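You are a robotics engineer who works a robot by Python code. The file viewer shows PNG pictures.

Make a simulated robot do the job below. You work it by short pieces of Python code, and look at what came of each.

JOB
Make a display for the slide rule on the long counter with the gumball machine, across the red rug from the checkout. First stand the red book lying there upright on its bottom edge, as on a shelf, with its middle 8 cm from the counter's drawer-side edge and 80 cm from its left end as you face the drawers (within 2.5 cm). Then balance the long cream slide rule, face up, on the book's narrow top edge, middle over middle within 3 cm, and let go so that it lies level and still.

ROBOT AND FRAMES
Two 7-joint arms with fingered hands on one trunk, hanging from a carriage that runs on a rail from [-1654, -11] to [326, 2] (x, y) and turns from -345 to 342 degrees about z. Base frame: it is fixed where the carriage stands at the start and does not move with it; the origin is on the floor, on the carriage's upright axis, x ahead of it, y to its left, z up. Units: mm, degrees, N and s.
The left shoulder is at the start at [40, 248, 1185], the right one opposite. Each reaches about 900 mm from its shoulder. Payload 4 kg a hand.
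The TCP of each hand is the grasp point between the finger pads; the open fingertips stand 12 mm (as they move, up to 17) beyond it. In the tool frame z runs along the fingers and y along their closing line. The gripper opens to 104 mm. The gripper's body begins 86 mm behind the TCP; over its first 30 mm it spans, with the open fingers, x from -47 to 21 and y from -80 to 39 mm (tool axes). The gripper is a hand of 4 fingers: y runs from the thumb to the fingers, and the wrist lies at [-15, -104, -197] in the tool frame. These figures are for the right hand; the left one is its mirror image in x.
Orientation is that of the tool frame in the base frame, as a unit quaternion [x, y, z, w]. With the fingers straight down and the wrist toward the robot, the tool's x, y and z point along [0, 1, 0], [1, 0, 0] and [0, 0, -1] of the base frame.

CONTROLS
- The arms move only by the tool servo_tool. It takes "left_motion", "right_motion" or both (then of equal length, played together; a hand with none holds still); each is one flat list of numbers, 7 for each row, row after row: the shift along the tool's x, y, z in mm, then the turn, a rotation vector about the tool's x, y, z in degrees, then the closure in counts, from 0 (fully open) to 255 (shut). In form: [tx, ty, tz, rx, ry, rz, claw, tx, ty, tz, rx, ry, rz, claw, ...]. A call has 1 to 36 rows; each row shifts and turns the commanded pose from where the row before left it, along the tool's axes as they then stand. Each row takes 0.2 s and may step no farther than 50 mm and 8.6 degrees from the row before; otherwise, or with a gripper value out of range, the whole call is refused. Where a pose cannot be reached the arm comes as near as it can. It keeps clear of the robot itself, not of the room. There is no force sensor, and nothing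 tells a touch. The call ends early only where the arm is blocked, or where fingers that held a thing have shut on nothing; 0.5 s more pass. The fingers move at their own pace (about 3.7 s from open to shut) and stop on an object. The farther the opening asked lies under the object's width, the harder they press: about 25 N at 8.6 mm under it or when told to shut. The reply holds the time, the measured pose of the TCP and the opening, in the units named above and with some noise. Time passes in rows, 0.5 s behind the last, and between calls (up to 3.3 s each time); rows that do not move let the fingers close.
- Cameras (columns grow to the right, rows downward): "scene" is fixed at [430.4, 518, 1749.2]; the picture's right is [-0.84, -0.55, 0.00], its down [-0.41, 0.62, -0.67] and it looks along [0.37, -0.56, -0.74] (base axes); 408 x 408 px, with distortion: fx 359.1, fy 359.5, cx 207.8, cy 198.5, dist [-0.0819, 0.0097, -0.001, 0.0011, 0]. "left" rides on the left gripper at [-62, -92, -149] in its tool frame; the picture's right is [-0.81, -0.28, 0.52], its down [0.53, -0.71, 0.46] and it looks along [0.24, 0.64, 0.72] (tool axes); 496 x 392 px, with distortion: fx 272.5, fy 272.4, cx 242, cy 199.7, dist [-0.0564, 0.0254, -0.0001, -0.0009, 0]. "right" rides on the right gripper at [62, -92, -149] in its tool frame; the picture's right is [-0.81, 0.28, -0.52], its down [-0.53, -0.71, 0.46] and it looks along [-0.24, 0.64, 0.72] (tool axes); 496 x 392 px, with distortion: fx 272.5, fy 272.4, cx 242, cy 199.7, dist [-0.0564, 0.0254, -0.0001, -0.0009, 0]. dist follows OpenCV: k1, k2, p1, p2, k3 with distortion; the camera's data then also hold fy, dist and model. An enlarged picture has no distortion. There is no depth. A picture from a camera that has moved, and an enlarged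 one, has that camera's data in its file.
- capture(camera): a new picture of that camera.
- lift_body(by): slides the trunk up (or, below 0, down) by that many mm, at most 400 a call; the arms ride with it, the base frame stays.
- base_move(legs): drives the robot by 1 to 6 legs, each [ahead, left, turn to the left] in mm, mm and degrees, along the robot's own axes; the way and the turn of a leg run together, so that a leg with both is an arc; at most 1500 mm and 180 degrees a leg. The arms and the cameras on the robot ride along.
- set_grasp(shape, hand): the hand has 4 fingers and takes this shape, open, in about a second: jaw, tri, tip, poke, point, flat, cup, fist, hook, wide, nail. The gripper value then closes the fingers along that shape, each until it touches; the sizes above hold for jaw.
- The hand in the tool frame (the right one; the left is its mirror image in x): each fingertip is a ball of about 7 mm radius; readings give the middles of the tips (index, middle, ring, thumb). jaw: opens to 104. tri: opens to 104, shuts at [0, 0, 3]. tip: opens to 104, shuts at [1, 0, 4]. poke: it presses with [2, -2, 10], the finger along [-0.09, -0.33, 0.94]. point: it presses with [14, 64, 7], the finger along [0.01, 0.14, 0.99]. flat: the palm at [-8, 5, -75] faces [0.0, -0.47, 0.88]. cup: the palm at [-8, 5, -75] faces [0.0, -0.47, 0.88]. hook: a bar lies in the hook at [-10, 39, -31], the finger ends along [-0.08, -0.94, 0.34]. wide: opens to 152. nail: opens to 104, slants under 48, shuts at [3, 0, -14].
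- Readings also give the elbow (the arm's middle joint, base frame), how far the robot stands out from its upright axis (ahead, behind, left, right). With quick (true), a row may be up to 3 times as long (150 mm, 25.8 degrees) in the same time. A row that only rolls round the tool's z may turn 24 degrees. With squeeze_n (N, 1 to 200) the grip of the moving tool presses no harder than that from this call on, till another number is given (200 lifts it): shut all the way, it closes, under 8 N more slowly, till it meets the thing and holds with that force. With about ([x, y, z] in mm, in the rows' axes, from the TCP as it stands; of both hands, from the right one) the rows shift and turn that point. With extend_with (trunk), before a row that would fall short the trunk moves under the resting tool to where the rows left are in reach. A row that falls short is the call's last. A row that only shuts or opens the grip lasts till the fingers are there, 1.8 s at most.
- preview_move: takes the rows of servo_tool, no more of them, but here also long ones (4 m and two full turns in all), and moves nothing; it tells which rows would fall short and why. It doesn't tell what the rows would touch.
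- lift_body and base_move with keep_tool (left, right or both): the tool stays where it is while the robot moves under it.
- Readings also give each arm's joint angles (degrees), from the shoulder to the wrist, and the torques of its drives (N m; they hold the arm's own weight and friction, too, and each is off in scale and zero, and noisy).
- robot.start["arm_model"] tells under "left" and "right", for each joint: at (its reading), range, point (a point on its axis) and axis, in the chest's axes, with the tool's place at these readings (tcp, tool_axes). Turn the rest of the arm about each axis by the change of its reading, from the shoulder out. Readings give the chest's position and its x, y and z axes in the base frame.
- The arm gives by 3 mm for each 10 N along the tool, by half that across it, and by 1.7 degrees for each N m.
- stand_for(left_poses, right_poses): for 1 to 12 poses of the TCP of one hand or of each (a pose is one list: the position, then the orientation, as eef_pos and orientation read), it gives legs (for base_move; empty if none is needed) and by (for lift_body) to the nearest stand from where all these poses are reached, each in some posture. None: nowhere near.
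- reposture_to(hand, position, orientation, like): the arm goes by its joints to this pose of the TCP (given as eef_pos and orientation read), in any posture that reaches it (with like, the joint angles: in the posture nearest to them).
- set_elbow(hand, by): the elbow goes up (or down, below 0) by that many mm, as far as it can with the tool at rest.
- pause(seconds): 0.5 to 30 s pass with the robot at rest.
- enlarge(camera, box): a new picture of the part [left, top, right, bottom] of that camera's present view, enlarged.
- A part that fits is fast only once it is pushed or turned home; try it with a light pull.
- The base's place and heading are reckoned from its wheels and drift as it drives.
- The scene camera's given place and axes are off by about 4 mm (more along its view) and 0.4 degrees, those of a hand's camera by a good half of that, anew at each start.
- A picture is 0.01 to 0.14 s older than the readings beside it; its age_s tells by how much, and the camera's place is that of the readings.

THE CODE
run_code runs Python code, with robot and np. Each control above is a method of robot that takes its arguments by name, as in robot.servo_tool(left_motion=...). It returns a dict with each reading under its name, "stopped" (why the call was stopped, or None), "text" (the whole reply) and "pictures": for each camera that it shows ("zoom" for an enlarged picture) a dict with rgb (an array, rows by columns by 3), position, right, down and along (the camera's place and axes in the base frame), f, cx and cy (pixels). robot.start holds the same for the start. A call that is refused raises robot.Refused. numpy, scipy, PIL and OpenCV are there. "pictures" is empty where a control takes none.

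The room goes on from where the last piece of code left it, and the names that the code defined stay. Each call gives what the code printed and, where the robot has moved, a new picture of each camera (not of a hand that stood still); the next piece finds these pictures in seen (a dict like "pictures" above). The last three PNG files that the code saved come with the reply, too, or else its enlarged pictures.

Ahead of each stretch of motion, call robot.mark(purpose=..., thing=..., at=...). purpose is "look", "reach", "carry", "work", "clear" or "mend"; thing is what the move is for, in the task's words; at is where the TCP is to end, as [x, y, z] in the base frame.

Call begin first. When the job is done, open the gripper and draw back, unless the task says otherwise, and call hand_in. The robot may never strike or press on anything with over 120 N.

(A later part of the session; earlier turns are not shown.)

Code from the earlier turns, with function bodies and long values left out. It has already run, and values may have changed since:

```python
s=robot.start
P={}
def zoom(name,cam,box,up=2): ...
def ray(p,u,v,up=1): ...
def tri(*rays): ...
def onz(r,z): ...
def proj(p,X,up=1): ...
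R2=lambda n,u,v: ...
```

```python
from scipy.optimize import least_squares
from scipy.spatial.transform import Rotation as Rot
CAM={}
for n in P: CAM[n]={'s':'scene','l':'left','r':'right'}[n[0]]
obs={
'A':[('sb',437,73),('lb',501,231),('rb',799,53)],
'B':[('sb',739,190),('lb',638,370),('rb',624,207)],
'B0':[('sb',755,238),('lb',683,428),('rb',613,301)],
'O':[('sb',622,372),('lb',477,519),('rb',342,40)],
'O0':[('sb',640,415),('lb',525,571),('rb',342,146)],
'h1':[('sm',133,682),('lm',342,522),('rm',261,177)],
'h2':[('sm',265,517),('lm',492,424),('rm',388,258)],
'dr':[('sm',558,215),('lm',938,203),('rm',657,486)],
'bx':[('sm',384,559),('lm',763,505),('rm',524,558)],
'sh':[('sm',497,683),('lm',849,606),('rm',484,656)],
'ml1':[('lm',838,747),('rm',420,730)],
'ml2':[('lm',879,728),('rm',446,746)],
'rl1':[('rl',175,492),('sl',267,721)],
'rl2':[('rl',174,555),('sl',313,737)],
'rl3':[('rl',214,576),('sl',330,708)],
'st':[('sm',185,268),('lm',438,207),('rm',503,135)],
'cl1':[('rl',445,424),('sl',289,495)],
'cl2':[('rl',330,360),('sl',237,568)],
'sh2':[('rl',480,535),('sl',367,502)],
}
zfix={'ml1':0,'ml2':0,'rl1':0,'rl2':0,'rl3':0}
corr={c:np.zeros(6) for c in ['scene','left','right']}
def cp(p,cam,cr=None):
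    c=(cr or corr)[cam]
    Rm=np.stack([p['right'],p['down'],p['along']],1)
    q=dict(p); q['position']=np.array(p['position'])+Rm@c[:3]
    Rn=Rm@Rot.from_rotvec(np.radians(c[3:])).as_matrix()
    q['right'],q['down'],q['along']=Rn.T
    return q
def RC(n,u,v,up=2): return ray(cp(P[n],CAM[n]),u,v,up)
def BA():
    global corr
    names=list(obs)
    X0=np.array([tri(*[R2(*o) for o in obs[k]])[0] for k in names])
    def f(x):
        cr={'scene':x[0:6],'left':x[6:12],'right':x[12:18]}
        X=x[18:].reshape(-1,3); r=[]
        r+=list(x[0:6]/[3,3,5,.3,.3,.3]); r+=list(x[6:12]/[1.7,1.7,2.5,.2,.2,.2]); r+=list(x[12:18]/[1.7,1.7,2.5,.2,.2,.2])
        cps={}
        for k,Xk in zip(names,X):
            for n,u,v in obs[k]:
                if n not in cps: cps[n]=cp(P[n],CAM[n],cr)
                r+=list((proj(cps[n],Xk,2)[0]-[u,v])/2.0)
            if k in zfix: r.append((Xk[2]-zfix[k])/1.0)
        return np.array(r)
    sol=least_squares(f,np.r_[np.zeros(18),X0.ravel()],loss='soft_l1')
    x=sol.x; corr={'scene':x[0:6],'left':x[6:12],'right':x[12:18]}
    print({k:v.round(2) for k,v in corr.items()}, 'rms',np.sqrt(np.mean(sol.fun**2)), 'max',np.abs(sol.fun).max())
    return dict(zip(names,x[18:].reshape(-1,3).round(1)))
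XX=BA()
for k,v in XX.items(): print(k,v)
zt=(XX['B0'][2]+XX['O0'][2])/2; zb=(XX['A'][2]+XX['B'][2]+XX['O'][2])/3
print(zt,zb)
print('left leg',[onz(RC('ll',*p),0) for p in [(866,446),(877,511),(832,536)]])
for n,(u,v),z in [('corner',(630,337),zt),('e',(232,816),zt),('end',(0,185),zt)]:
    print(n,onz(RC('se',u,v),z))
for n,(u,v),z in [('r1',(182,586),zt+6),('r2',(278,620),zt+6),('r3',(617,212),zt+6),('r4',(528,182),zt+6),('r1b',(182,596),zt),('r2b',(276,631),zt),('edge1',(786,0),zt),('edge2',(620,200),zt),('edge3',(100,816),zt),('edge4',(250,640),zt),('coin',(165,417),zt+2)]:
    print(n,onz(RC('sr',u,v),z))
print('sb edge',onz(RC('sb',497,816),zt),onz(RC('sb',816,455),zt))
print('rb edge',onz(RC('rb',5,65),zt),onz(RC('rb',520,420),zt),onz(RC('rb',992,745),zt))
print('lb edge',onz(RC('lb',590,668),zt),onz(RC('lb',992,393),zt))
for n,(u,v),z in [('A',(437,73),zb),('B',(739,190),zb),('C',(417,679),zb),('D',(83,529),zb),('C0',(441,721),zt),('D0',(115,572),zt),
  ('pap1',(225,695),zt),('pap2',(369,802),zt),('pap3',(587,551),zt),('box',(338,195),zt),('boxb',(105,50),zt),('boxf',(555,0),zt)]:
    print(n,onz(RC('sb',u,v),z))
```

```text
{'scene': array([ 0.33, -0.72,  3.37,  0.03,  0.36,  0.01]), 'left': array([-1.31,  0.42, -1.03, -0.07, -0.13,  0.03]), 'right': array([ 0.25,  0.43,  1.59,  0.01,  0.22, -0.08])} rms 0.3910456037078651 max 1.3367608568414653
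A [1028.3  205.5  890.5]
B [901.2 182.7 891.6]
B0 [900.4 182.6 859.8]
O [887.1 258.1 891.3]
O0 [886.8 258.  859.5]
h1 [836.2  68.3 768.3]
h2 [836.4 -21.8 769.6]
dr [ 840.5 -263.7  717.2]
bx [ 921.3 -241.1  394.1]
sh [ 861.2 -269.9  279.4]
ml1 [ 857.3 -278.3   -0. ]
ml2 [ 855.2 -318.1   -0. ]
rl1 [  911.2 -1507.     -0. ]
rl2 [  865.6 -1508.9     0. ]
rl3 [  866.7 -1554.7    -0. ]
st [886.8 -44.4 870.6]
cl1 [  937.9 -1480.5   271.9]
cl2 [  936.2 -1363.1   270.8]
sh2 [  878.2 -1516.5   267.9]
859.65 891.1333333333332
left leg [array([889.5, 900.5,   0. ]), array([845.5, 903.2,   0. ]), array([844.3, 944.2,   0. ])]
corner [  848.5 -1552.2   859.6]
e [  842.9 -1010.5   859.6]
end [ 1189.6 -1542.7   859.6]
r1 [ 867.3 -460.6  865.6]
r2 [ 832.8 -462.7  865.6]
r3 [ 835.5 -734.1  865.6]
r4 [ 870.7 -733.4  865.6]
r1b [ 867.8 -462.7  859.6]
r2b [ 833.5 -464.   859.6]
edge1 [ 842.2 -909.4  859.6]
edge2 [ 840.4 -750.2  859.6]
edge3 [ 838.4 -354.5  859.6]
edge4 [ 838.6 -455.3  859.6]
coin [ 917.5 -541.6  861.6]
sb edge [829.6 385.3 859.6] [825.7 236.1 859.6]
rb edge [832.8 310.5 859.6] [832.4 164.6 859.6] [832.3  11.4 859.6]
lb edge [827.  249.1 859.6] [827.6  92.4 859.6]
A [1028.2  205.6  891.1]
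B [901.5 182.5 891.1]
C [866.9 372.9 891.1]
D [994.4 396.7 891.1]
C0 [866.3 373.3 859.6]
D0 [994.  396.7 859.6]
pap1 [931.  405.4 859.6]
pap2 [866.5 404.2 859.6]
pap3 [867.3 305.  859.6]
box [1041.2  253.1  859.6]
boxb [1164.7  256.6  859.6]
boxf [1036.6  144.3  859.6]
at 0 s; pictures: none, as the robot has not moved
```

```python
AM=s['arm_model']
def fk(h,q,full=False):
    m=AM[h]; Rm=np.eye(3); t=np.zeros(3); pts=[]
    for a,p,ax,qq in zip(m['at'],m['point'],m['axis'],q):
        p=np.array(p); ax=np.array(ax); ax=ax/np.linalg.norm(ax)
        pts.append(Rm@p+t)
        Rj=Rot.from_rotvec(ax*np.radians(qq-a)).as_matrix()
        t=t+Rm@(p-Rj@p); Rm=Rm@Rj
    pos=Rm@np.array(m['tcp'])+t; Rt=Rm@np.array(m['tool_axes']).T
    return (pos,Rt,np.array(pts)) if full else (pos,Rt)
def ik(h,pos,Rt,chest,q0=None,yaw=0):
    m=AM[h]; lo,hi=np.array(m['range']).T; mid=(lo+hi)/2
    Rz=Rot.from_euler('z',yaw,degrees=True).as_matrix()
    pos=Rz.T@(np.array(pos)-chest); Rt=Rz.T@Rt
    q0=np.clip(m['at'] if q0 is None else q0,lo+1e-3,hi-1e-3)
    def f(q):
        p,Rm=fk(h,q)
        return np.r_[p-pos,np.degrees(Rot.from_matrix(Rm@Rt.T).as_rotvec())*5,((q-mid)/((hi-lo)/2))**2*1.0]
    so=least_squares(f,q0,bounds=(lo,hi))
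    return so.x,np.linalg.norm(so.fun[:6]),(Rz@fk(h,so.x,True)[2].T).T+chest
Rdown=np.array([[0,1,0],[1,0,0],[0,0,-1.]]).T
def RZ(a): return Rot.from_euler('z',a,degrees=True).as_matrix()
def RX(a): return Rot.from_euler('x',a,degrees=True).as_matrix()
def RY(a): return Rot.from_euler('y',a,degrees=True).as_matrix()
poses=[('left','grasp',[948,285,870],RZ(10.3)@Rdown),('left','place',[911,150,960],RX(-90)@Rdown),('right','rule',[851,-598,865],Rdown),('right','set',[911,152,1060],Rdown),('right','above',[911,152,1110],Rdown)]
for bx in (250,320):
  for dz in (0,100,200,300):
    print('base',bx,'lift',dz)
    for h,n,p,Rt in poses:
        q,e,pts=ik(h,p,Rt,np.array([bx,0,1185+dz]))
        print('  ',n,q.round(0),round(e,1),'elbow',pts[3].round(0))
zoom('sh','scene',[320,125,392,197])
zoom('sh2','scene',[200,245,300,345])
zoom('rh','right',[170,130,340,380])
```

```text
base 250 lift 0
   grasp [ 59.  40. -60.  78.  40. -66.  46.] 0.0 elbow [ 526.  437. 1062.]
   place [ 26.  19.  -8.  74. 103. -52.  11.] 0.0 elbow [454. 348. 922.]
   rule [ 35.  64. -29.  67.  73. -54. -11.] 0.0 elbow [ 403. -533. 1073.]
   set [ 94. -13. -81.  45.  55. -79.  59.] 0.0 elbow [ 598. -143. 1209.]
   above [ 99. -15. -80.  40.  59. -80.  56.] 0.0 elbow [ 590. -133. 1237.]
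base 250 lift 100
   grasp [ 48.  33. -54.  68.  31. -57.  43.] 0.0 elbow [ 515.  406. 1109.]
   place [ 27.  12.  -3.  56. 107. -58.  -8.] 0.0 elbow [ 463.  315. 1017.]
   rule [ 29.  51. -19.  56.  66. -49. -21.] 0.0 elbow [ 418. -496. 1116.]
   set [ 82. -13. -81.  47.  44. -74.  62.] 0.0 elbow [ 598. -147. 1247.]
   above [ 88. -13. -81.  47.  50. -76.  61.] 0.0 elbow [ 600. -148. 1279.]
base 250 lift 200
   grasp [ 44.  24. -52.  50.  25. -44.  41.] 0.0 elbow [ 517.  359. 1179.]
   place [ 44.   7.  19.  11.  95. -69. -38.] 5.5 elbow [ 535.  295. 1176.]
   rule [ 35.  36.  -4.  31.  58. -43. -44.] 0.0 elbow [ 468. -436. 1186.]
   set [ 71. -16. -78.  40.  33. -66.  62.] 0.0 elbow [ 579. -131. 1291.]
   above [ 76. -14. -79.  45.  39. -71.  63.] 0.0 elbow [ 591. -142. 1317.]
base 250 lift 300
   grasp [ 48.   5. -27.  10.  11. -21.  24.] 14.0 elbow [ 549.  264. 1287.]
   place [ 39.  10. -26.  10. 143. -60. -46.] 59.7 elbow [ 514.  289. 1252.]
   rule [ 41.  33. -31.  10.  97. -27. -64.] 38.4 elbow [ 496. -410. 1291.]
   set [ 66. -23. -90.  21.  38. -51.  64.] 6.8 elbow [ 552.  -93. 1369.]
   above [ 66. -20. -75.  31.  27. -60.  61.] 0.0 elbow [ 563. -110. 1373.]
base 320 lift 0
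   grasp [ 54.  51. -61.  96.  39. -69.  55.] 0.0 elbow [ 552.  482. 1065.]
   place [ 13.  23.  -6.  91. 103. -48.  16.] 0.0 elbow [457. 371. 899.]
   rule [ 15.  81. -25.  84.  85. -42.  -4.] 0.0 elbow [ 404. -567. 1131.]
   set [ 97.  -5. -87.  68.  60. -84.  74.] 0.0 elbow [ 678. -190. 1226.]
   above [103.  -6. -87.  65.  66. -85.  71.] 0.0 elbow [ 671. -185. 1258.]
base 320 lift 100
   grasp [ 39.  43. -52.  88.  28. -62.  51.] 0.0 elbow [ 536.  452. 1101.]
   place [ 12.  16.  -4.  76. 108. -53.  -3.] 0.0 elbow [456. 338. 987.]
   rule [ 10.  66. -18.  74.  76. -41. -11.] 0.0 elbow [ 413. -541. 1151.]
   set [ 84.  -5. -86.  70.  47. -82.  76.] 0.0 elbow [ 679. -192. 1252.]
   above [ 91.  -4. -87.  70.  54. -83.  76.] 0.0 elbow [ 681. -192. 1291.]
base 320 lift 200
   grasp [ 32.  34. -47.  73.  19. -51.  48.] 0.0 elbow [ 526.  410. 1156.]
   place [ 18.   9.   1.  52. 110. -62. -22.] 0.0 elbow [ 488.  302. 1090.]
   rule [ 12.  45.  -5.  58.  65. -42. -29.] 0.0 elbow [ 438. -478. 1167.]
   set [ 68.  -6. -82.  65.  31. -78.  74.] 0.0 elbow [ 659. -183. 1272.]
   above [ 76.  -5. -85.  68.  39. -80.  75.] 0.0 elbow [ 672. -189. 1311.]
base 320 lift 300
   grasp [ 32.  23. -49.  50.  14. -35.  48.] 0.0 elbow [ 542.  355. 1237.]
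   place [ 34.   8.  -5.  10. 123. -69. -48.] 22.9 elbow [ 566.  293. 1236.]
   rule [ 36.  30.  25.  12.  51. -36. -73.] 0.3 elbow [ 543. -422. 1279.]
   set [ 56. -11. -77.  53.  17. -69.  71.] 0.0 elbow [ 622. -159. 1314.]
   above [ 61.  -8. -80.  60.  24. -74.  72.] 0.0 elbow [ 641. -173. 1338.]
sh 5.40 times; it has an f, cx and cy of its own (408, 408, 3) 1938.2 -609.7 410.3
sh2 3.97 times; it has an f, cx and cy of its own (408, 408, 3) 1424.9 33.3 -184.7
rh 1.52 times; it has an f, cx and cy of its own (388, 496, 3) 413.6 227.2 106.8
at 0 s; pictures: sh.png, sh2.png, rh.png
```

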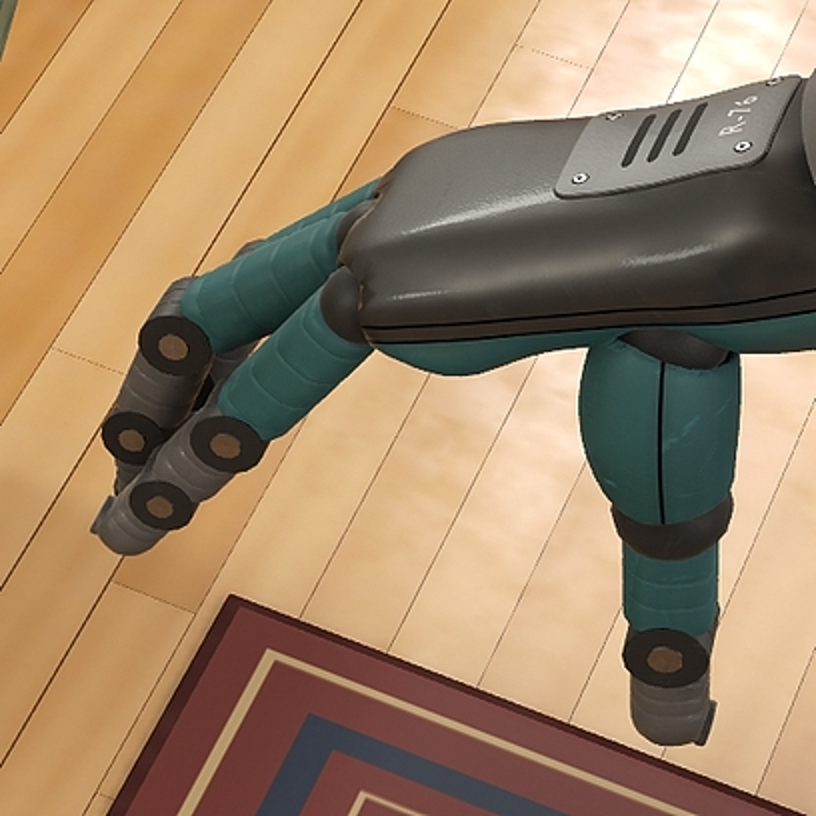

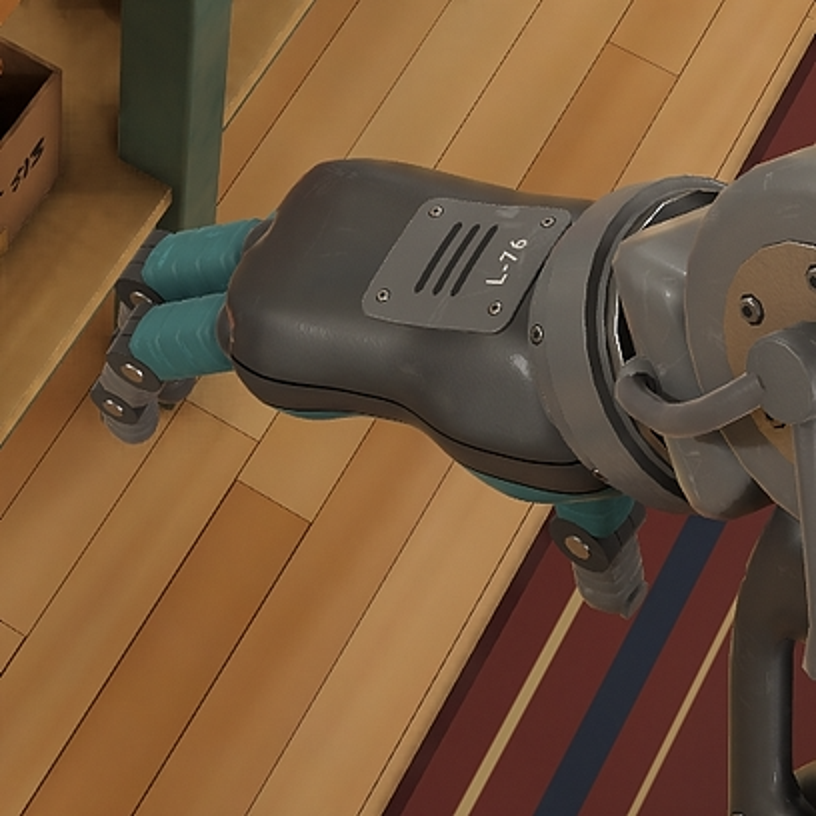

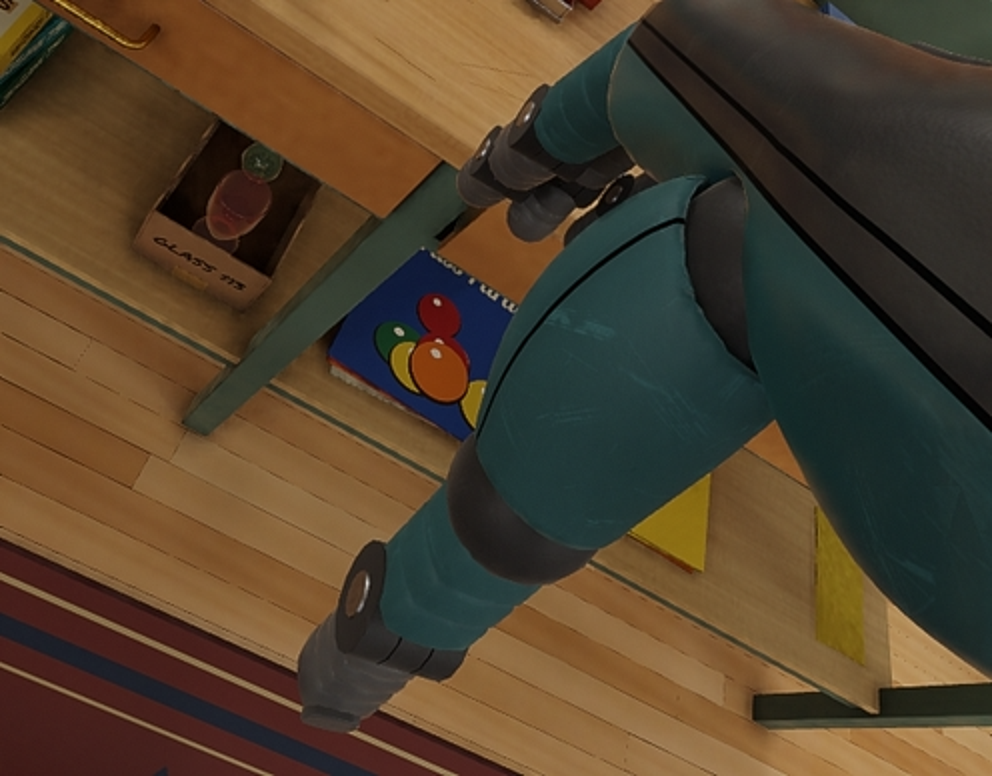

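```python
from scipy.spatial.transform import Slerp, RotationSpline
from scipy.interpolate import PchipInterpolator
last=s
def pose(h,r=None):
    r=r or last
    return np.array(r[h+'_eef_pos'],float),Rot.from_quat(r[h+'_orientation']).as_matrix()
def path(wps,step=35,ang=6.5,n=None,ease=True):
    ps=np.array([w[0] for w in wps],float); Rs=Rot.from_matrix(np.array([w[1] for w in wps]))
    d=[max(np.linalg.norm(ps[i+1]-ps[i])/step,np.degrees((Rs[i].inv()*Rs[i+1]).magnitude())/ang,1e-3) for i in range(len(ps)-1)]
    T=np.r_[0,np.cumsum(d)]
    if n is None: n=max(1,int(np.ceil(T[-1]*(1.25 if ease else 1))))
    u=np.linspace(0,1,n+1)
    if ease and n>2:
        a=0.2; v=1/(1-a)
        u=np.where(u<a,v*u*u/(2*a),np.where(u>1-a,1-v*(1-u)**2/(2*a),v*(u-a/2)))
    t=np.clip(u*T[-1],0,T[-1])
    pp=PchipInterpolator(T,ps)(t)
    rv=PchipInterpolator(T,(Rs*Rs[0].inv()).as_rotvec())(t)
    return [(p,(Rot.from_rotvec(r)*Rs[0]).as_matrix()) for p,r in zip(pp,rv)]
def rows(pl,claw):
    n=len(pl)-1; cl=np.broadcast_to(claw,(n,)); out=[]
    for (p0,R0),(p1,R1),c in zip(pl[:-1],pl[1:],cl):
        out+=[round(float(x),3) for x in np.r_[R0.T@(p1-p0),np.degrees(Rot.from_matrix(R0.T@R1).as_rotvec())]]+[int(c)]
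    return out
def show(r,hs=('left','right')):
    global last; last=r
    print('t',r['time'],'stopped',r['stopped'],'base',r['robot x, y, heading'],'chest',r['chest position'])
    for h in hs:
        print(h,r[h+'_eef_pos'],r[h+'_orientation'],'gap',r[h+'_finger_gap'],r[h+'_shape'],'\n  tips',r[h+'_fingertips'],'\n  q',r[h+'_joint angles'],'\n  tau',r[h+'_joint torques'],'elbow',r[h+'_elbow'])
CM={}
for h,n in (('left','l0'),('right','r0')):
    p0,R0=pose(h,s); CM[h]={k:R0.T@(P[n][k]-(p0 if k=='position' else 0)) for k in ('position','right','down','along')}
def camat(h,p,Rm):
    q=dict(P[h[0]+'0'])
    for k in CM[h]: q[k]=Rm@CM[h][k]+(np.array(p) if k=='position' else 0)
    return q
print('clock base corner',onz(RC('s0',7,825,2.5),860),onz(RC('s0',0,833,2.5),860))
for p,Rm in [([544,195,1205],Rdown),([580,290,1205],Rdown),([580,290,1205],RX(6)@Rdown),([580,290,1205],RX(10)@Rdown),([610,300,1205],RX(10)@Rdown)]:
    print(p,proj(camat('left',p,Rm),[[825,950,860],[825,980,860],[900,950,860],[825,850,860]]).round(0).tolist())
print(robot.stand_for(left_poses=[list(map(float,p))+list(Rot.from_matrix(Rm).as_quat()) for h,n,p,Rm in poses if h=='left'],right_poses=[list(map(float,p))+list(Rot.from_matrix(Rm).as_quat()) for h,n,p,Rm in poses if h=='right'])['text'])
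```

```text
clock base corner [1063.6  509.5  860. ] [1062.5  519.3  860. ]
[544, 195, 1205] [[72.0, 331.0], [65.0, 335.0], [74.0, 307.0], [94.0, 318.0]]
[580, 290, 1205] [[92.0, 331.0], [85.0, 335.0], [93.0, 306.0], [116.0, 316.0]]
[580, 290, 1205] [[121.0, 328.0], [115.0, 332.0], [121.0, 304.0], [142.0, 314.0]]
[580, 290, 1205] [[140.0, 326.0], [134.0, 330.0], [139.0, 302.0], [159.0, 311.0]]
[610, 300, 1205] [[142.0, 334.0], [136.0, 339.0], [141.0, 310.0], [162.0, 320.0]]
legs: [[323.2, 2.2, 0.0], [0.0, 0.0, 15.0]]
by: -100.0
at 0 s; pictures: scene
```

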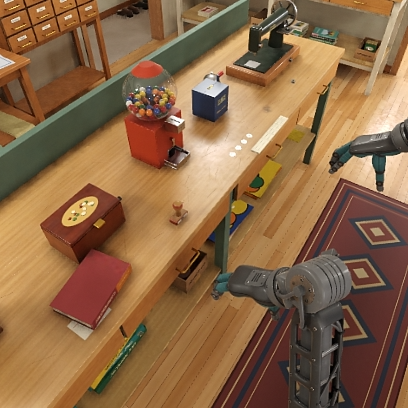

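```python
def PZ(p,Rm): return [float(x) for x in p]+[float(x) for x in Rot.from_matrix(Rm).as_quat()]
for h,n,p,Rm in poses+[('right','set yaw30',[911,152,1060],RZ(30)@Rdown),('right','set yaw90',[911,152,1060],RZ(90)@Rdown),('left','place tilt20',[911,150,960],RX(-70)@Rdown)]:
    print(n,robot.stand_for(**{h+'_poses':[PZ(p,Rm)]})['text'].replace('\n',' '))
```

```text
grasp legs: [[293.3, 2.0, 0.0]] by: 0.0
place legs: [[293.3, 2.0, 0.0]] by: 0.0
rule legs: [[323.2, 2.2, 0.0]] by: 0.0
set legs: [[323.2, 2.2, 0.0], [0.0, 0.0, 15.0]] by: 0.0
above legs: [[323.2, 2.2, 0.0], [0.0, 0.0, 15.0]] by: 0.0
set yaw30 legs: [[293.3, 2.0, 0.0], [0.0, 0.0, 15.0]] by: 0.0
set yaw90 legs: [[293.3, 2.0, 0.0], [0.0, 0.0, 30.0]] by: 0.0
place tilt20 legs: [[293.3, 2.0, 0.0]] by: 0.0
at 0 s; pictures: scene
```

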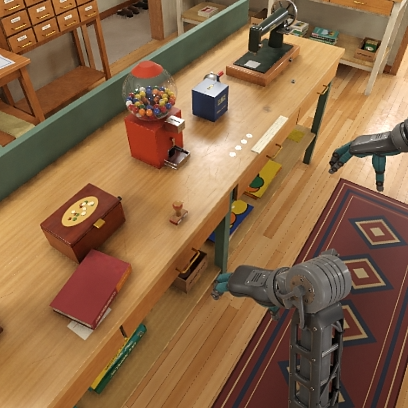

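```python
robot.mark(purpose='reach',thing='red book',at=[948,289,875])
r=robot.base_move(legs=[[315,2,0]]); show(r)
r=robot.set_grasp(shape='wide',hand='left'); show(r,['left'])
```

```text
t 2.5 stopped None base [310.4, 3.8, 0.0] chest [312.1, 1.7, 1184.1]
left [856.3, 198.2, 1084.4] [0.706, 0.708, 0.0, 0.0] gap 103.8 jaw 
  tips [[-5.5, 58.3, 2.9], [10.7, 58.9, 2.8], [28.4, 60.5, 0.0], [-0.1, -58.3, 2.0]] 
  q [48.8, 24.3, -21.5, 115.7, 29.8, -115.1, 32.0] 
  tau [14.75, 1.35, 3.48, 4.4, -0.28, 0.44, 0.12] elbow [596.7, 373.9, 1011.5]
right [780.3, -190.8, 1151.0] [0.706, 0.708, 0.001, 0.0] gap 103.7 jaw 
  tips [[6.3, 58.2, 2.5], [-11.5, 58.4, 3.9], [-27.3, 59.1, -0.7], [0.3, -59.6, 1.9]] 
  q [67.7, 43.4, -35.3, 125.7, 59.2, -115.2, 55.1] 
  tau [19.9, 2.98, 6.42, -0.25, -0.58, 0.44, -0.17] elbow [592.8, -456.6, 1114.6]
t 3.4 stopped None base [310.7, 3.7, 0.0] chest [312.5, 2.0, 1184.1]
left [856.7, 198.5, 1084.4] [0.706, 0.708, 0.0, 0.0] gap 149.7 wide 
  tips [[-6.3, 81.7, -14.1], [11.1, 80.3, -11.0], [27.6, 79.9, -13.3], [0.3, -82.8, -13.7]] 
  q [48.8, 24.3, -21.5, 115.7, 29.8, -115.1, 32.0] 
  tau [15.16, 1.16, 3.04, 4.71, -0.24, 0.53, 0.21] elbow [596.7, 373.9, 1011.5]
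at 3 s; pictures: scene, right, left
```

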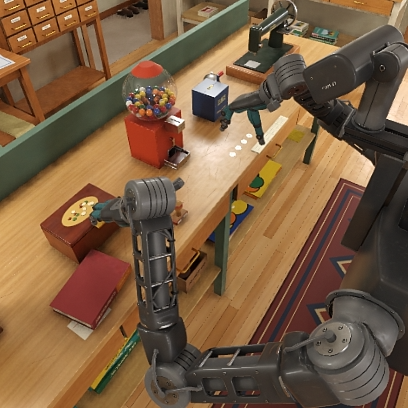

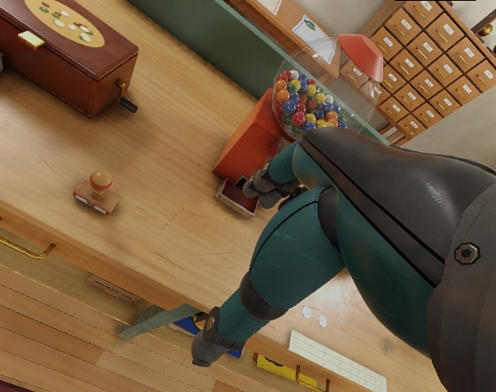

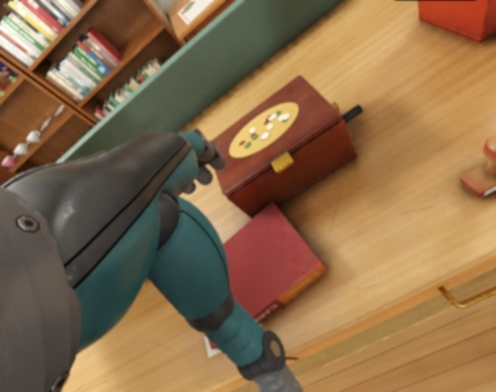

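```python
def Z(name,cam,box):
    zoom(name,cam,box); CAM[name]=cam
for c in ('scene','left','right'): P[c[0]+'1']=seen[c]; CAM[c[0]+'1']=c
Z('lb1','left',[190,190,360,365])
Z('rr1','right',[280,300,400,392])
Z('le1','left',[50,300,170,392])
print(proj(cp(P['l1'],'left'),[[825,950,860],[950,950,860],[1050,950,860],[1063,510,860]]))
```

```text
lb1 2.16 times; it has an f, cx and cy of its own (388, 496, 3) 589.0 174.1 21.1
rr1 3.97 times; it has an f, cx and cy of its own (388, 496, 3) 1081.6 -152.3 -401.3
le1 3.97 times; it has an f, cx and cy of its own (388, 496, 3) 1080.9 784.1 -400.7
[[-13.05934924 494.490691  ]
 [ 11.18014014 409.00758065]
 [ 23.23336928 359.38523036]
 [149.71065893 274.27631437]]
at 3 s; pictures: lb1.png, rr1.png, le1.png
```

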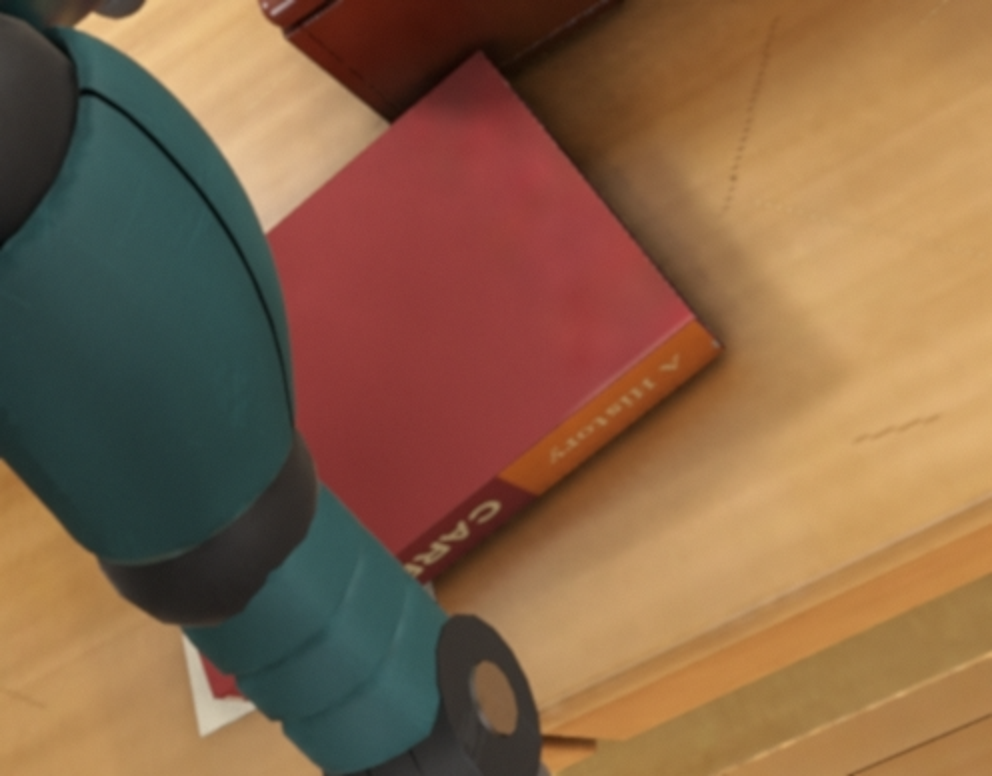

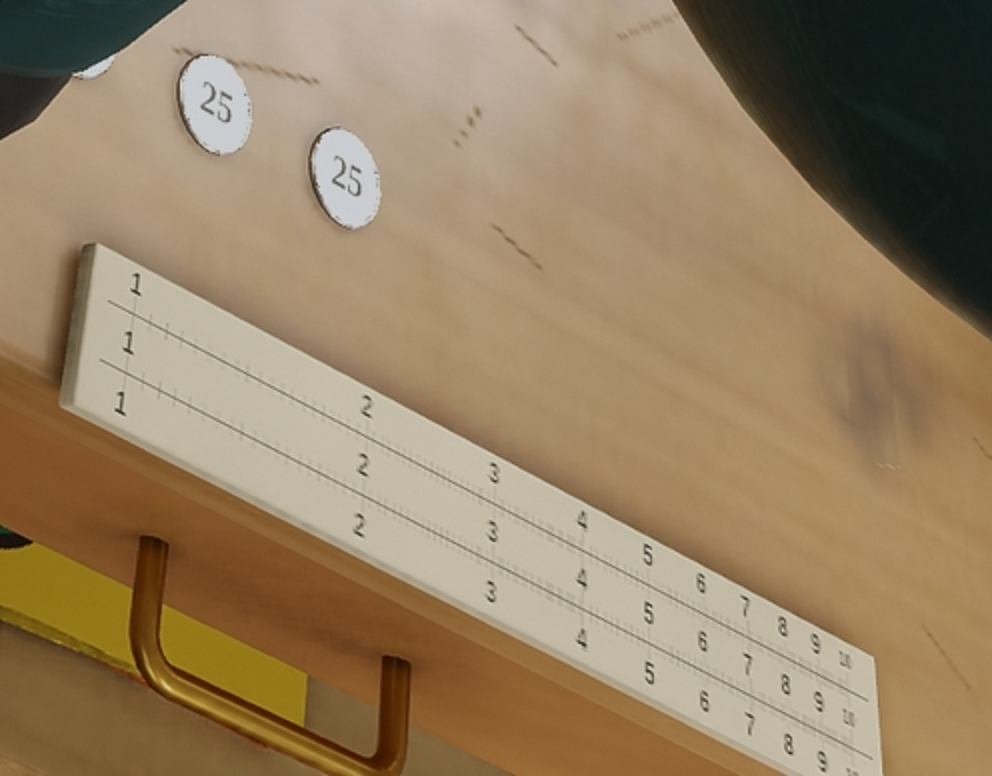

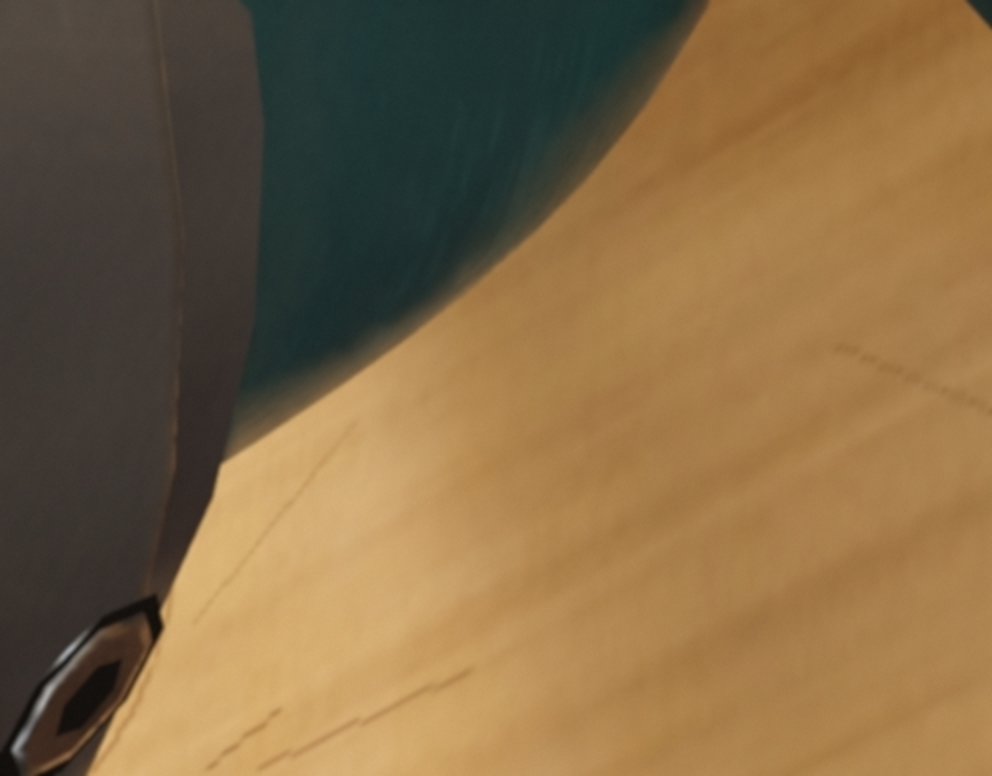

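```python
for k,uv in dict(A=(479,51),B=(694,318),B0=(722,349),O=(498,476),O0=(538,496)).items(): obs[k].append(('lb1',)+uv)
obs['pap2']=[('sb',369,802),('lb1',201,737)]
obs['C']=[('sb',417,679),('lb1',215,698)]
for k,a,b in [('coin',(345,177),(165,417)),('coin2',(215,104),(102,486)),('r1',(97,242),(182,586)),('r2',(75,406),(278,620)),('r4',(875,657),(528,182)),('n2',(363,464),(348,461)),('n1',(128,342),(248,579)),('n4',(582,578),(442,350)),('n9',(818,701),(544,228)),('h3',(153,541),(365,653)),('h4',(396,661),(472,519)),('r1b',(81,248),(182,596)),('r2b',(60,404),(276,631))]:
    obs[k]=[('rr1',)+a,('sr',)+b]
# shots: hand pictures taken at one pose share a small pose error
SHOT={n:CAM[n]+('1' if n.endswith('1') else '0') for n in CAM}
corr['drift']=np.zeros(3)
def cpn(n,cr=None):
    cr=cr or corr; cam=CAM[n]; q=cp(P[n],cam,cr); sh=SHOT[n]
    if cam!='scene' and sh in cr: q=cp(q,sh,cr)
    if cam=='scene' or sh[-1]=='0' and not sh[-2].isdigit():
        d=cr['drift']; Rz=RZ(d[2]); c=np.array([312,2,0.])
        q['position']=Rz@(q['position']-c)+c+[d[0],d[1],0]
        for k in ('right','down','along'): q[k]=Rz@q[k]
    return q
def RC(n,u,v,up=2): return ray(cpn(n),u,v,up)
ontop={'B0':0,'O0':0,'pap2':0,'r1b':0,'r2b':0,'coin':2,'coin2':2}
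def BA():
    global corr,ZT
    names=list(obs); shots=sorted({SHOT[o[0]] for k in names for o in obs[k] if CAM[o[0]]!='scene'})
    X0=np.array([tri(*[R2(*o) for o in obs[k]])[0] for k in names]); nb=22+6*len(shots)
    def un(x):
        cr={'scene':x[0:6],'left':x[6:12],'right':x[12:18],'drift':x[18:21]}
        for i,sh in enumerate(shots): cr[sh]=x[22+6*i:28+6*i]
        return cr
    sig=np.r_[[3,3,5,.3,.3,.3],[1.7,1.7,2.5,.2,.2,.2]*2,[3,2,.2],[50],[.4,.4,.4,.07,.07,.07]*len(shots)]
    byim={}
    for i,k in enumerate(names):
        for n,u,v in obs[k]: byim.setdefault(n,[]).append((i,u,v))
    byim={n:np.array(v) for n,v in byim.items()}
    def f(x):
        cr=un(x); X=x[nb:].reshape(-1,3); r=list(x[:nb]/sig)
        for n,a in byim.items(): r+=list(((proj(cpn(n,cr),X[a[:,0].astype(int)],2)-a[:,1:])/2).ravel())
        for k,Xk in zip(names,X):
            if k in zfix: r.append(Xk[2]-zfix[k])
            if k in ontop: r.append((Xk[2]-ontop[k]-860-x[21])/0.5)
        return np.array(r)
    sol=least_squares(f,np.r_[np.zeros(nb),X0.ravel()],loss='soft_l1')
    x=sol.x; corr=un(x); ZT=860+x[21]
    print({k:corr[k].round(2) for k in ('scene','left','right','drift')},'ZT',round(ZT,1),'rms',np.sqrt(np.mean(sol.fun**2)).round(2),'max',np.abs(sol.fun).max().round(2))
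    return dict(zip(names,x[nb:].reshape(-1,3).round(1)))
XX=BA()
print({k:v.tolist() for k,v in XX.items()})
print('D',onz(RC('sb',83,529),ZT+31.5),'r3',onz(RC('sr',617,212),XX['n9'][2]),'right corner',onz(RC('se',630,337),ZT))
print('left leg',[onz(RC('ll',*p),0) for p in [(866,446),(877,511),(832,536)]])
print('edge',onz(RC('lb1',545,708),ZT),onz(RC('lb1',992,497),ZT),onz(RC('rr1',0,350),ZT))
for p,ro in [([920,285,1060],12),([920,285,1060],15),([930,285,1040],15),([940,285,1020],15),([940,290,1020],18),([930,290,1040],20)]:
    Rm=RZ(10.3)@RX(ro)@Rdown
    print(p,ro,proj(camat('left',p,Rm),[[825,950,860],[900,950,860],[1000,950,860],[1050,950,860],XX['A'],XX['B']]).round(0).tolist())
```

```text
{'scene': array([-0.02, -0.55,  4.95, -0.01,  0.36, -0.02]), 'left': array([-1.78,  0.55, -0.93, -0.1 , -0.13,  0.06]), 'right': array([ 0.52,  0.62,  1.32,  0.02,  0.14, -0.07]), 'drift': array([1.02, 0.03, 0.11])} ZT 859.9 rms 0.34 max 1.26
{'A': [1028.3, 207.6, 890.8], 'B': [901.2, 184.3, 891.9], 'B0': [900.8, 184.6, 859.9], 'O': [886.9, 259.6, 891.7], 'O0': [886.7, 259.8, 859.9], 'h1': [836.8, 70.1, 768.3], 'h2': [837.4, -20.0, 769.3], 'dr': [842.2, -262.2, 716.3], 'bx': [922.6, -239.0, 393.7], 'sh': [862.6, -268.0, 278.9], 'ml1': [858.2, -275.8, -0.0], 'ml2': [856.1, -315.6, -0.0], 'rl1': [914.9, -1502.9, -0.0], 'rl2': [869.4, -1505.0, 0.0], 'rl3': [870.6, -1550.7, -0.0], 'st': [887.8, -42.6, 870.3], 'cl1': [942.2, -1478.1, 270.5], 'cl2': [940.3, -1360.9, 269.2], 'sh2': [882.6, -1514.5, 266.2], 'pap2': [866.5, 405.2, 859.8], 'C': [866.2, 374.2, 892.1], 'coin': [918.7, -537.6, 861.9], 'coin2': [918.3, -492.7, 861.9], 'r1': [872.7, -464.9, 859.1], 'r2': [835.3, -462.4, 863.5], 'r4': [868.9, -718.7, 873.9], 'n2': [853.4, -546.6, 865.8], 'n1': [852.7, -472.8, 865.7], 'n4':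 [854.0, -620.3, 866.1], 'n9': [851.7, -695.4, 874.0], 'h3': [844.3, -567.3, 769.5], 'h4': [845.2, -657.6, 769.4], 'r1b': [869.4, -460.0, 859.8], 'r2b': [835.3, -461.0, 859.9]}
D [993.9 398.2 891.4] r3 [ 833.9 -718.6  874. ] right corner [  852.3 -1545.4   859.9]
left leg [array([888.4, 903.1,   0. ]), array([844.4, 905.9,   0. ]), array([843.2, 946.9,   0. ])]
edge [831.1 282.1 859.9] [832.1 140.5 859.9] [ 839.7 -442.4  859.9]
[920, 285, 1060] 12 [[94.0, 422.0], [99.0, 383.0], [104.0, 337.0], [106.0, 317.0], [374.0, 172.0], [458.0, 267.0]]
[920, 285, 1060] 15 [[112.0, 418.0], [115.0, 380.0], [118.0, 336.0], [120.0, 316.0], [378.0, 165.0], [467.0, 261.0]]
[930, 285, 1040] 15 [[102.0, 425.0], [106.0, 385.0], [110.0, 340.0], [112.0, 320.0], [376.0, 165.0], [471.0, 269.0]]
[940, 285, 1020] 15 [[92.0, 433.0], [97.0, 392.0], [102.0, 344.0], [104.0, 323.0], [372.0, 165.0], [476.0, 278.0]]
[940, 290, 1020] 18 [[111.0, 428.0], [114.0, 388.0], [117.0, 342.0], [119.0, 322.0], [380.0, 155.0], [492.0, 270.0]]
[930, 290, 1040] 20 [[132.0, 417.0], [133.0, 380.0], [135.0, 336.0], [135.0, 317.0], [387.0, 151.0], [494.0, 255.0]]
at 3 s; pictures: none, as the robot has not moved
```

```python
Rg=RZ(10.4)@RX(15)@Rdown
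pl=path([pose('left'),([925,290,1055],Rg)],step=28,ang=5)
pv=robot.preview_move(left_motion=rows(pl,0)+rows([pl[-1],(np.array([948,290,865]),Rg)],0)+rows([(np.array([948,290,865]),Rg),(np.array([930,290,930]),Rg),(np.array([911,200,990]),RX(-45)@Rdown),(np.array([911,150,960]),RX(-75)@Rdown)],0))
print(pv['text'])
```

```text
every row is in reach
left fingertips at the last pose, as now bent (base frame): [[992.0, 160.0, 969.0], [990.0, 162.0, 952.0], [990.0, 168.0, 936.0], [827.0, 162.0, 964.0]]
at 3 s; pictures: scene
```

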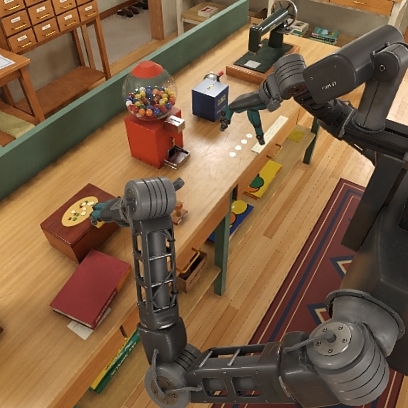

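```python
robot.mark(purpose='reach',thing='red book',at=[948,290,866])
r=robot.servo_tool(left_motion=rows(pl,0)); show(r,['left'])
def Z(name,cam,box,shot):
    zoom(name,cam,box); CAM[name]=cam; SHOT[name]=cam+str(shot)
Z('le2','left',[75,280,205,392],2)
Z('lb2','left',[260,140,496,392],2)
Z('sb2','scene',[0,180,170,350],0)
```

```text
t 5.1 stopped None base [310.7, 3.8, 0.0] chest [312.5, 1.9, 1184.0]
left [925.8, 289.3, 1055.9] [0.634, 0.762, 0.083, -0.101] gap 152.0 wide 
  tips [[-6.2, 82.0, -15.1], [11.2, 83.2, -12.7], [28.2, 84.2, -17.4], [-0.7, -83.4, -15.2]] 
  q [57.1, 34.2, -34.9, 100.1, 24.5, -107.7, 30.7] 
  tau [17.34, 1.46, 5.33, 4.23, -0.44, 0.45, 0.24] elbow [598.5, 416.2, 1056.1]
le2 3.30 times; it has an f, cx and cy of its own (388, 496, 3) 900.0 593.1 -266.9
lb2 1.49 times; it has an f, cx and cy of its own (388, 496, 3) 406.4 102.7 91.9
sb2 2.27 times; it has an f, cx and cy of its own (408, 408, 3) 814.0 493.8 45.5
at 5 s; pictures: scene, left, le2.png, lb2.png, sb2.png
```

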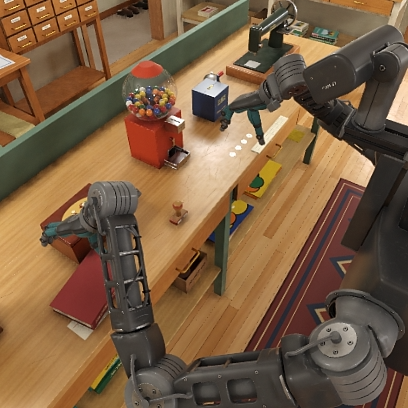

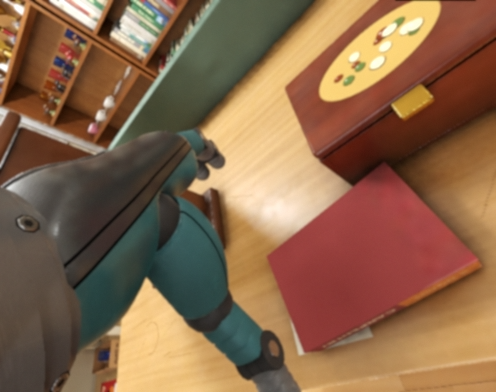

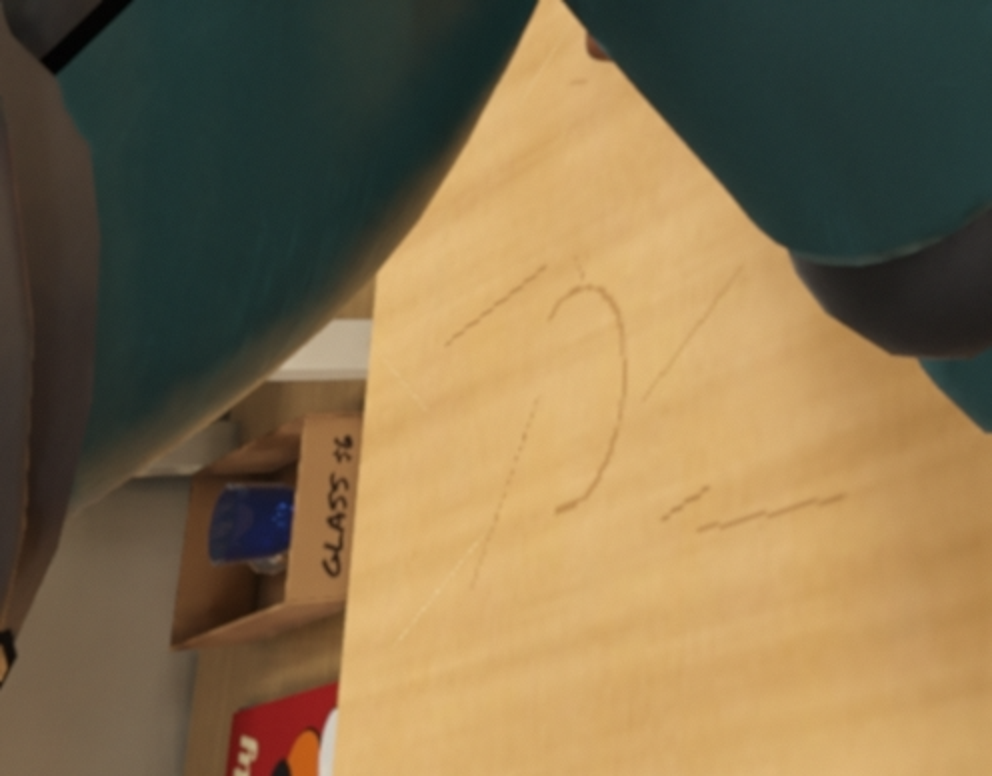

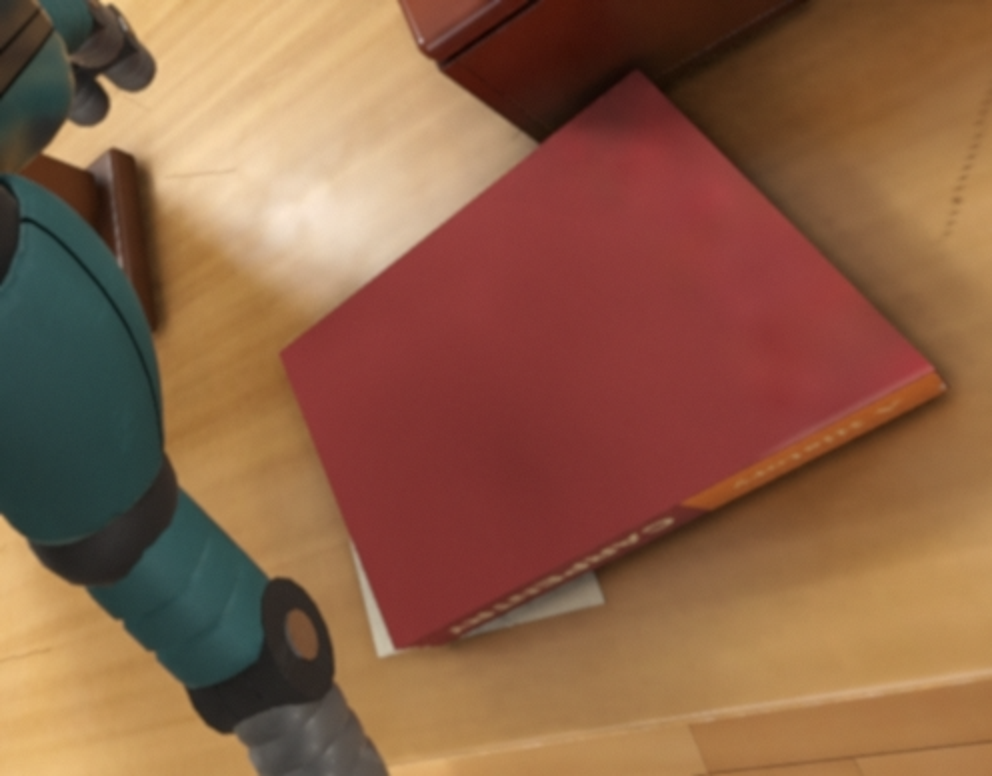

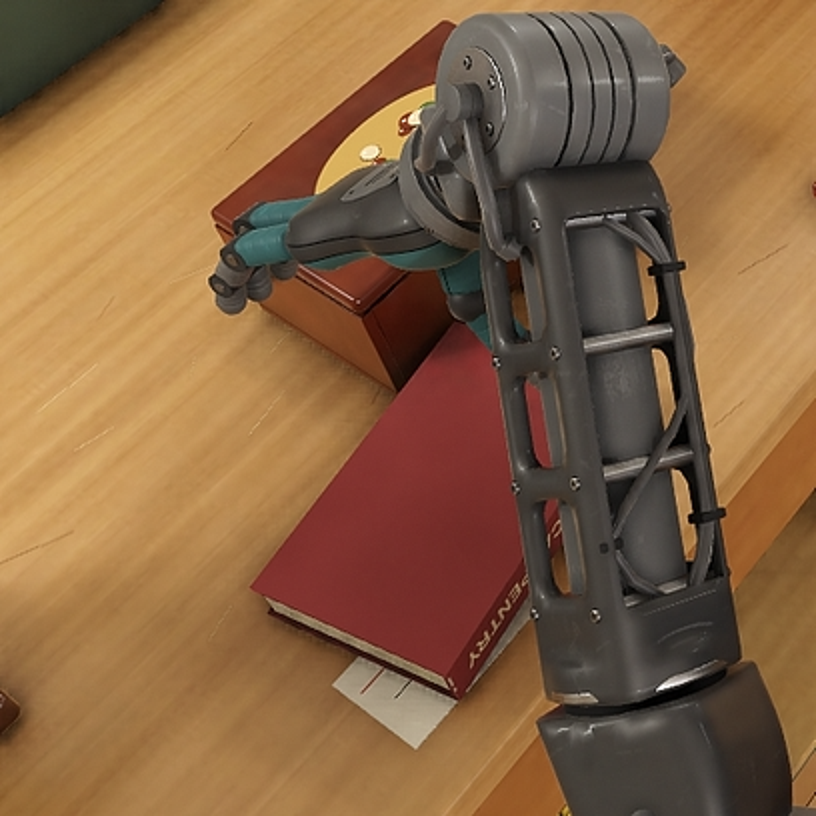

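```python
for k,uv in dict(A=(638,69),B=(933,368),B0=(946,390),O=(679,503),O0=(714,510),C=(396,648),pap2=(377,657)).items(): obs[k].append(('lb2',)+uv)
obs['D']=[('sb',83,529),('lb2',279,354)]
obs['pap3']=[('sb',587,551),('lb2',604,602)]; ontop['pap3']=0
ontop.update(n1=5.5,n2=5.5,n4=5.5)
XX=BA()
print({k:XX[k].tolist() for k in ('A','B','C','D','B0','O','pap2','pap3','n1','n2','n4','n9','r1b','r2b')})
print('left end',[onz(RC('le2',*p),ZT) for p in [(377,275),(358,470),(334,770)]])
print('edge',[onz(RC('lb2',*p),ZT) for p in [(420,770),(690,723),(990,679)]])
print('clock',onz(RC('lb2',157,332),ZT),onz(RC('lb2',135,155),ZT),onz(RC('le2',590,58),ZT))
A,B,C,D=[XX[k] for k in 'ABCD']
print('centre',(A+B+C+D)/4,'w',np.linalg.norm(A-B),np.linalg.norm(C-D),'h',np.linalg.norm(A-D),np.linalg.norm(C-B),'yaw',np.degrees(np.arctan2(*(D-A+C-B)[[1,0]]))-90)
print('right corner',onz(RC('se',630,337),ZT))
```

```text
{'scene': array([-0.63, -0.48,  4.61, -0.01,  0.37,  0.01]), 'left': array([-1.92,  0.74, -0.23, -0.07, -0.11,  0.09]), 'right': array([ 0.57,  0.73,  1.75,  0.01,  0.14, -0.06]), 'drift': array([1.07, 0.25, 0.09])} ZT 859.1 rms 0.35 max 1.29
{'A': [1029.6, 207.5, 890.0], 'B': [902.2, 184.3, 891.1], 'C': [867.4, 374.5, 891.2], 'D': [994.4, 398.4, 891.4], 'B0': [901.6, 184.8, 859.1], 'O': [887.9, 259.7, 890.9], 'pap2': [867.6, 405.7, 859.0], 'pap3': [868.6, 306.4, 859.0], 'n1': [853.1, -473.7, 864.6], 'n2': [853.8, -547.8, 864.6], 'n4': [854.5, -621.8, 864.6], 'n9': [852.4, -698.1, 871.9], 'r1b': [869.7, -460.6, 859.0], 'r2b': [835.5, -461.6, 859.1]}
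left end [array([1037.8,  944.3,  859.1]), array([968.8, 945.5, 859.1]), array([875.2, 942.8, 859.1])]
edge [array([828.5, 399. , 859.1]), array([831.4, 294.2, 859.1]), array([831.9, 214.5, 859.1])]
clock [1060.6  511.   859.1] [1197.1  509.8  859.1] [1072.2  779.   859.1]
centre [948.4   291.175 890.925] w 129.4998455597533 129.22944710862149 h 194.12318254139555 193.35741516683555 yaw 10.408008121836943
right corner [  851.5 -1546.8   859.1]
at 5 s; pictures: none, as the robot has not moved
```

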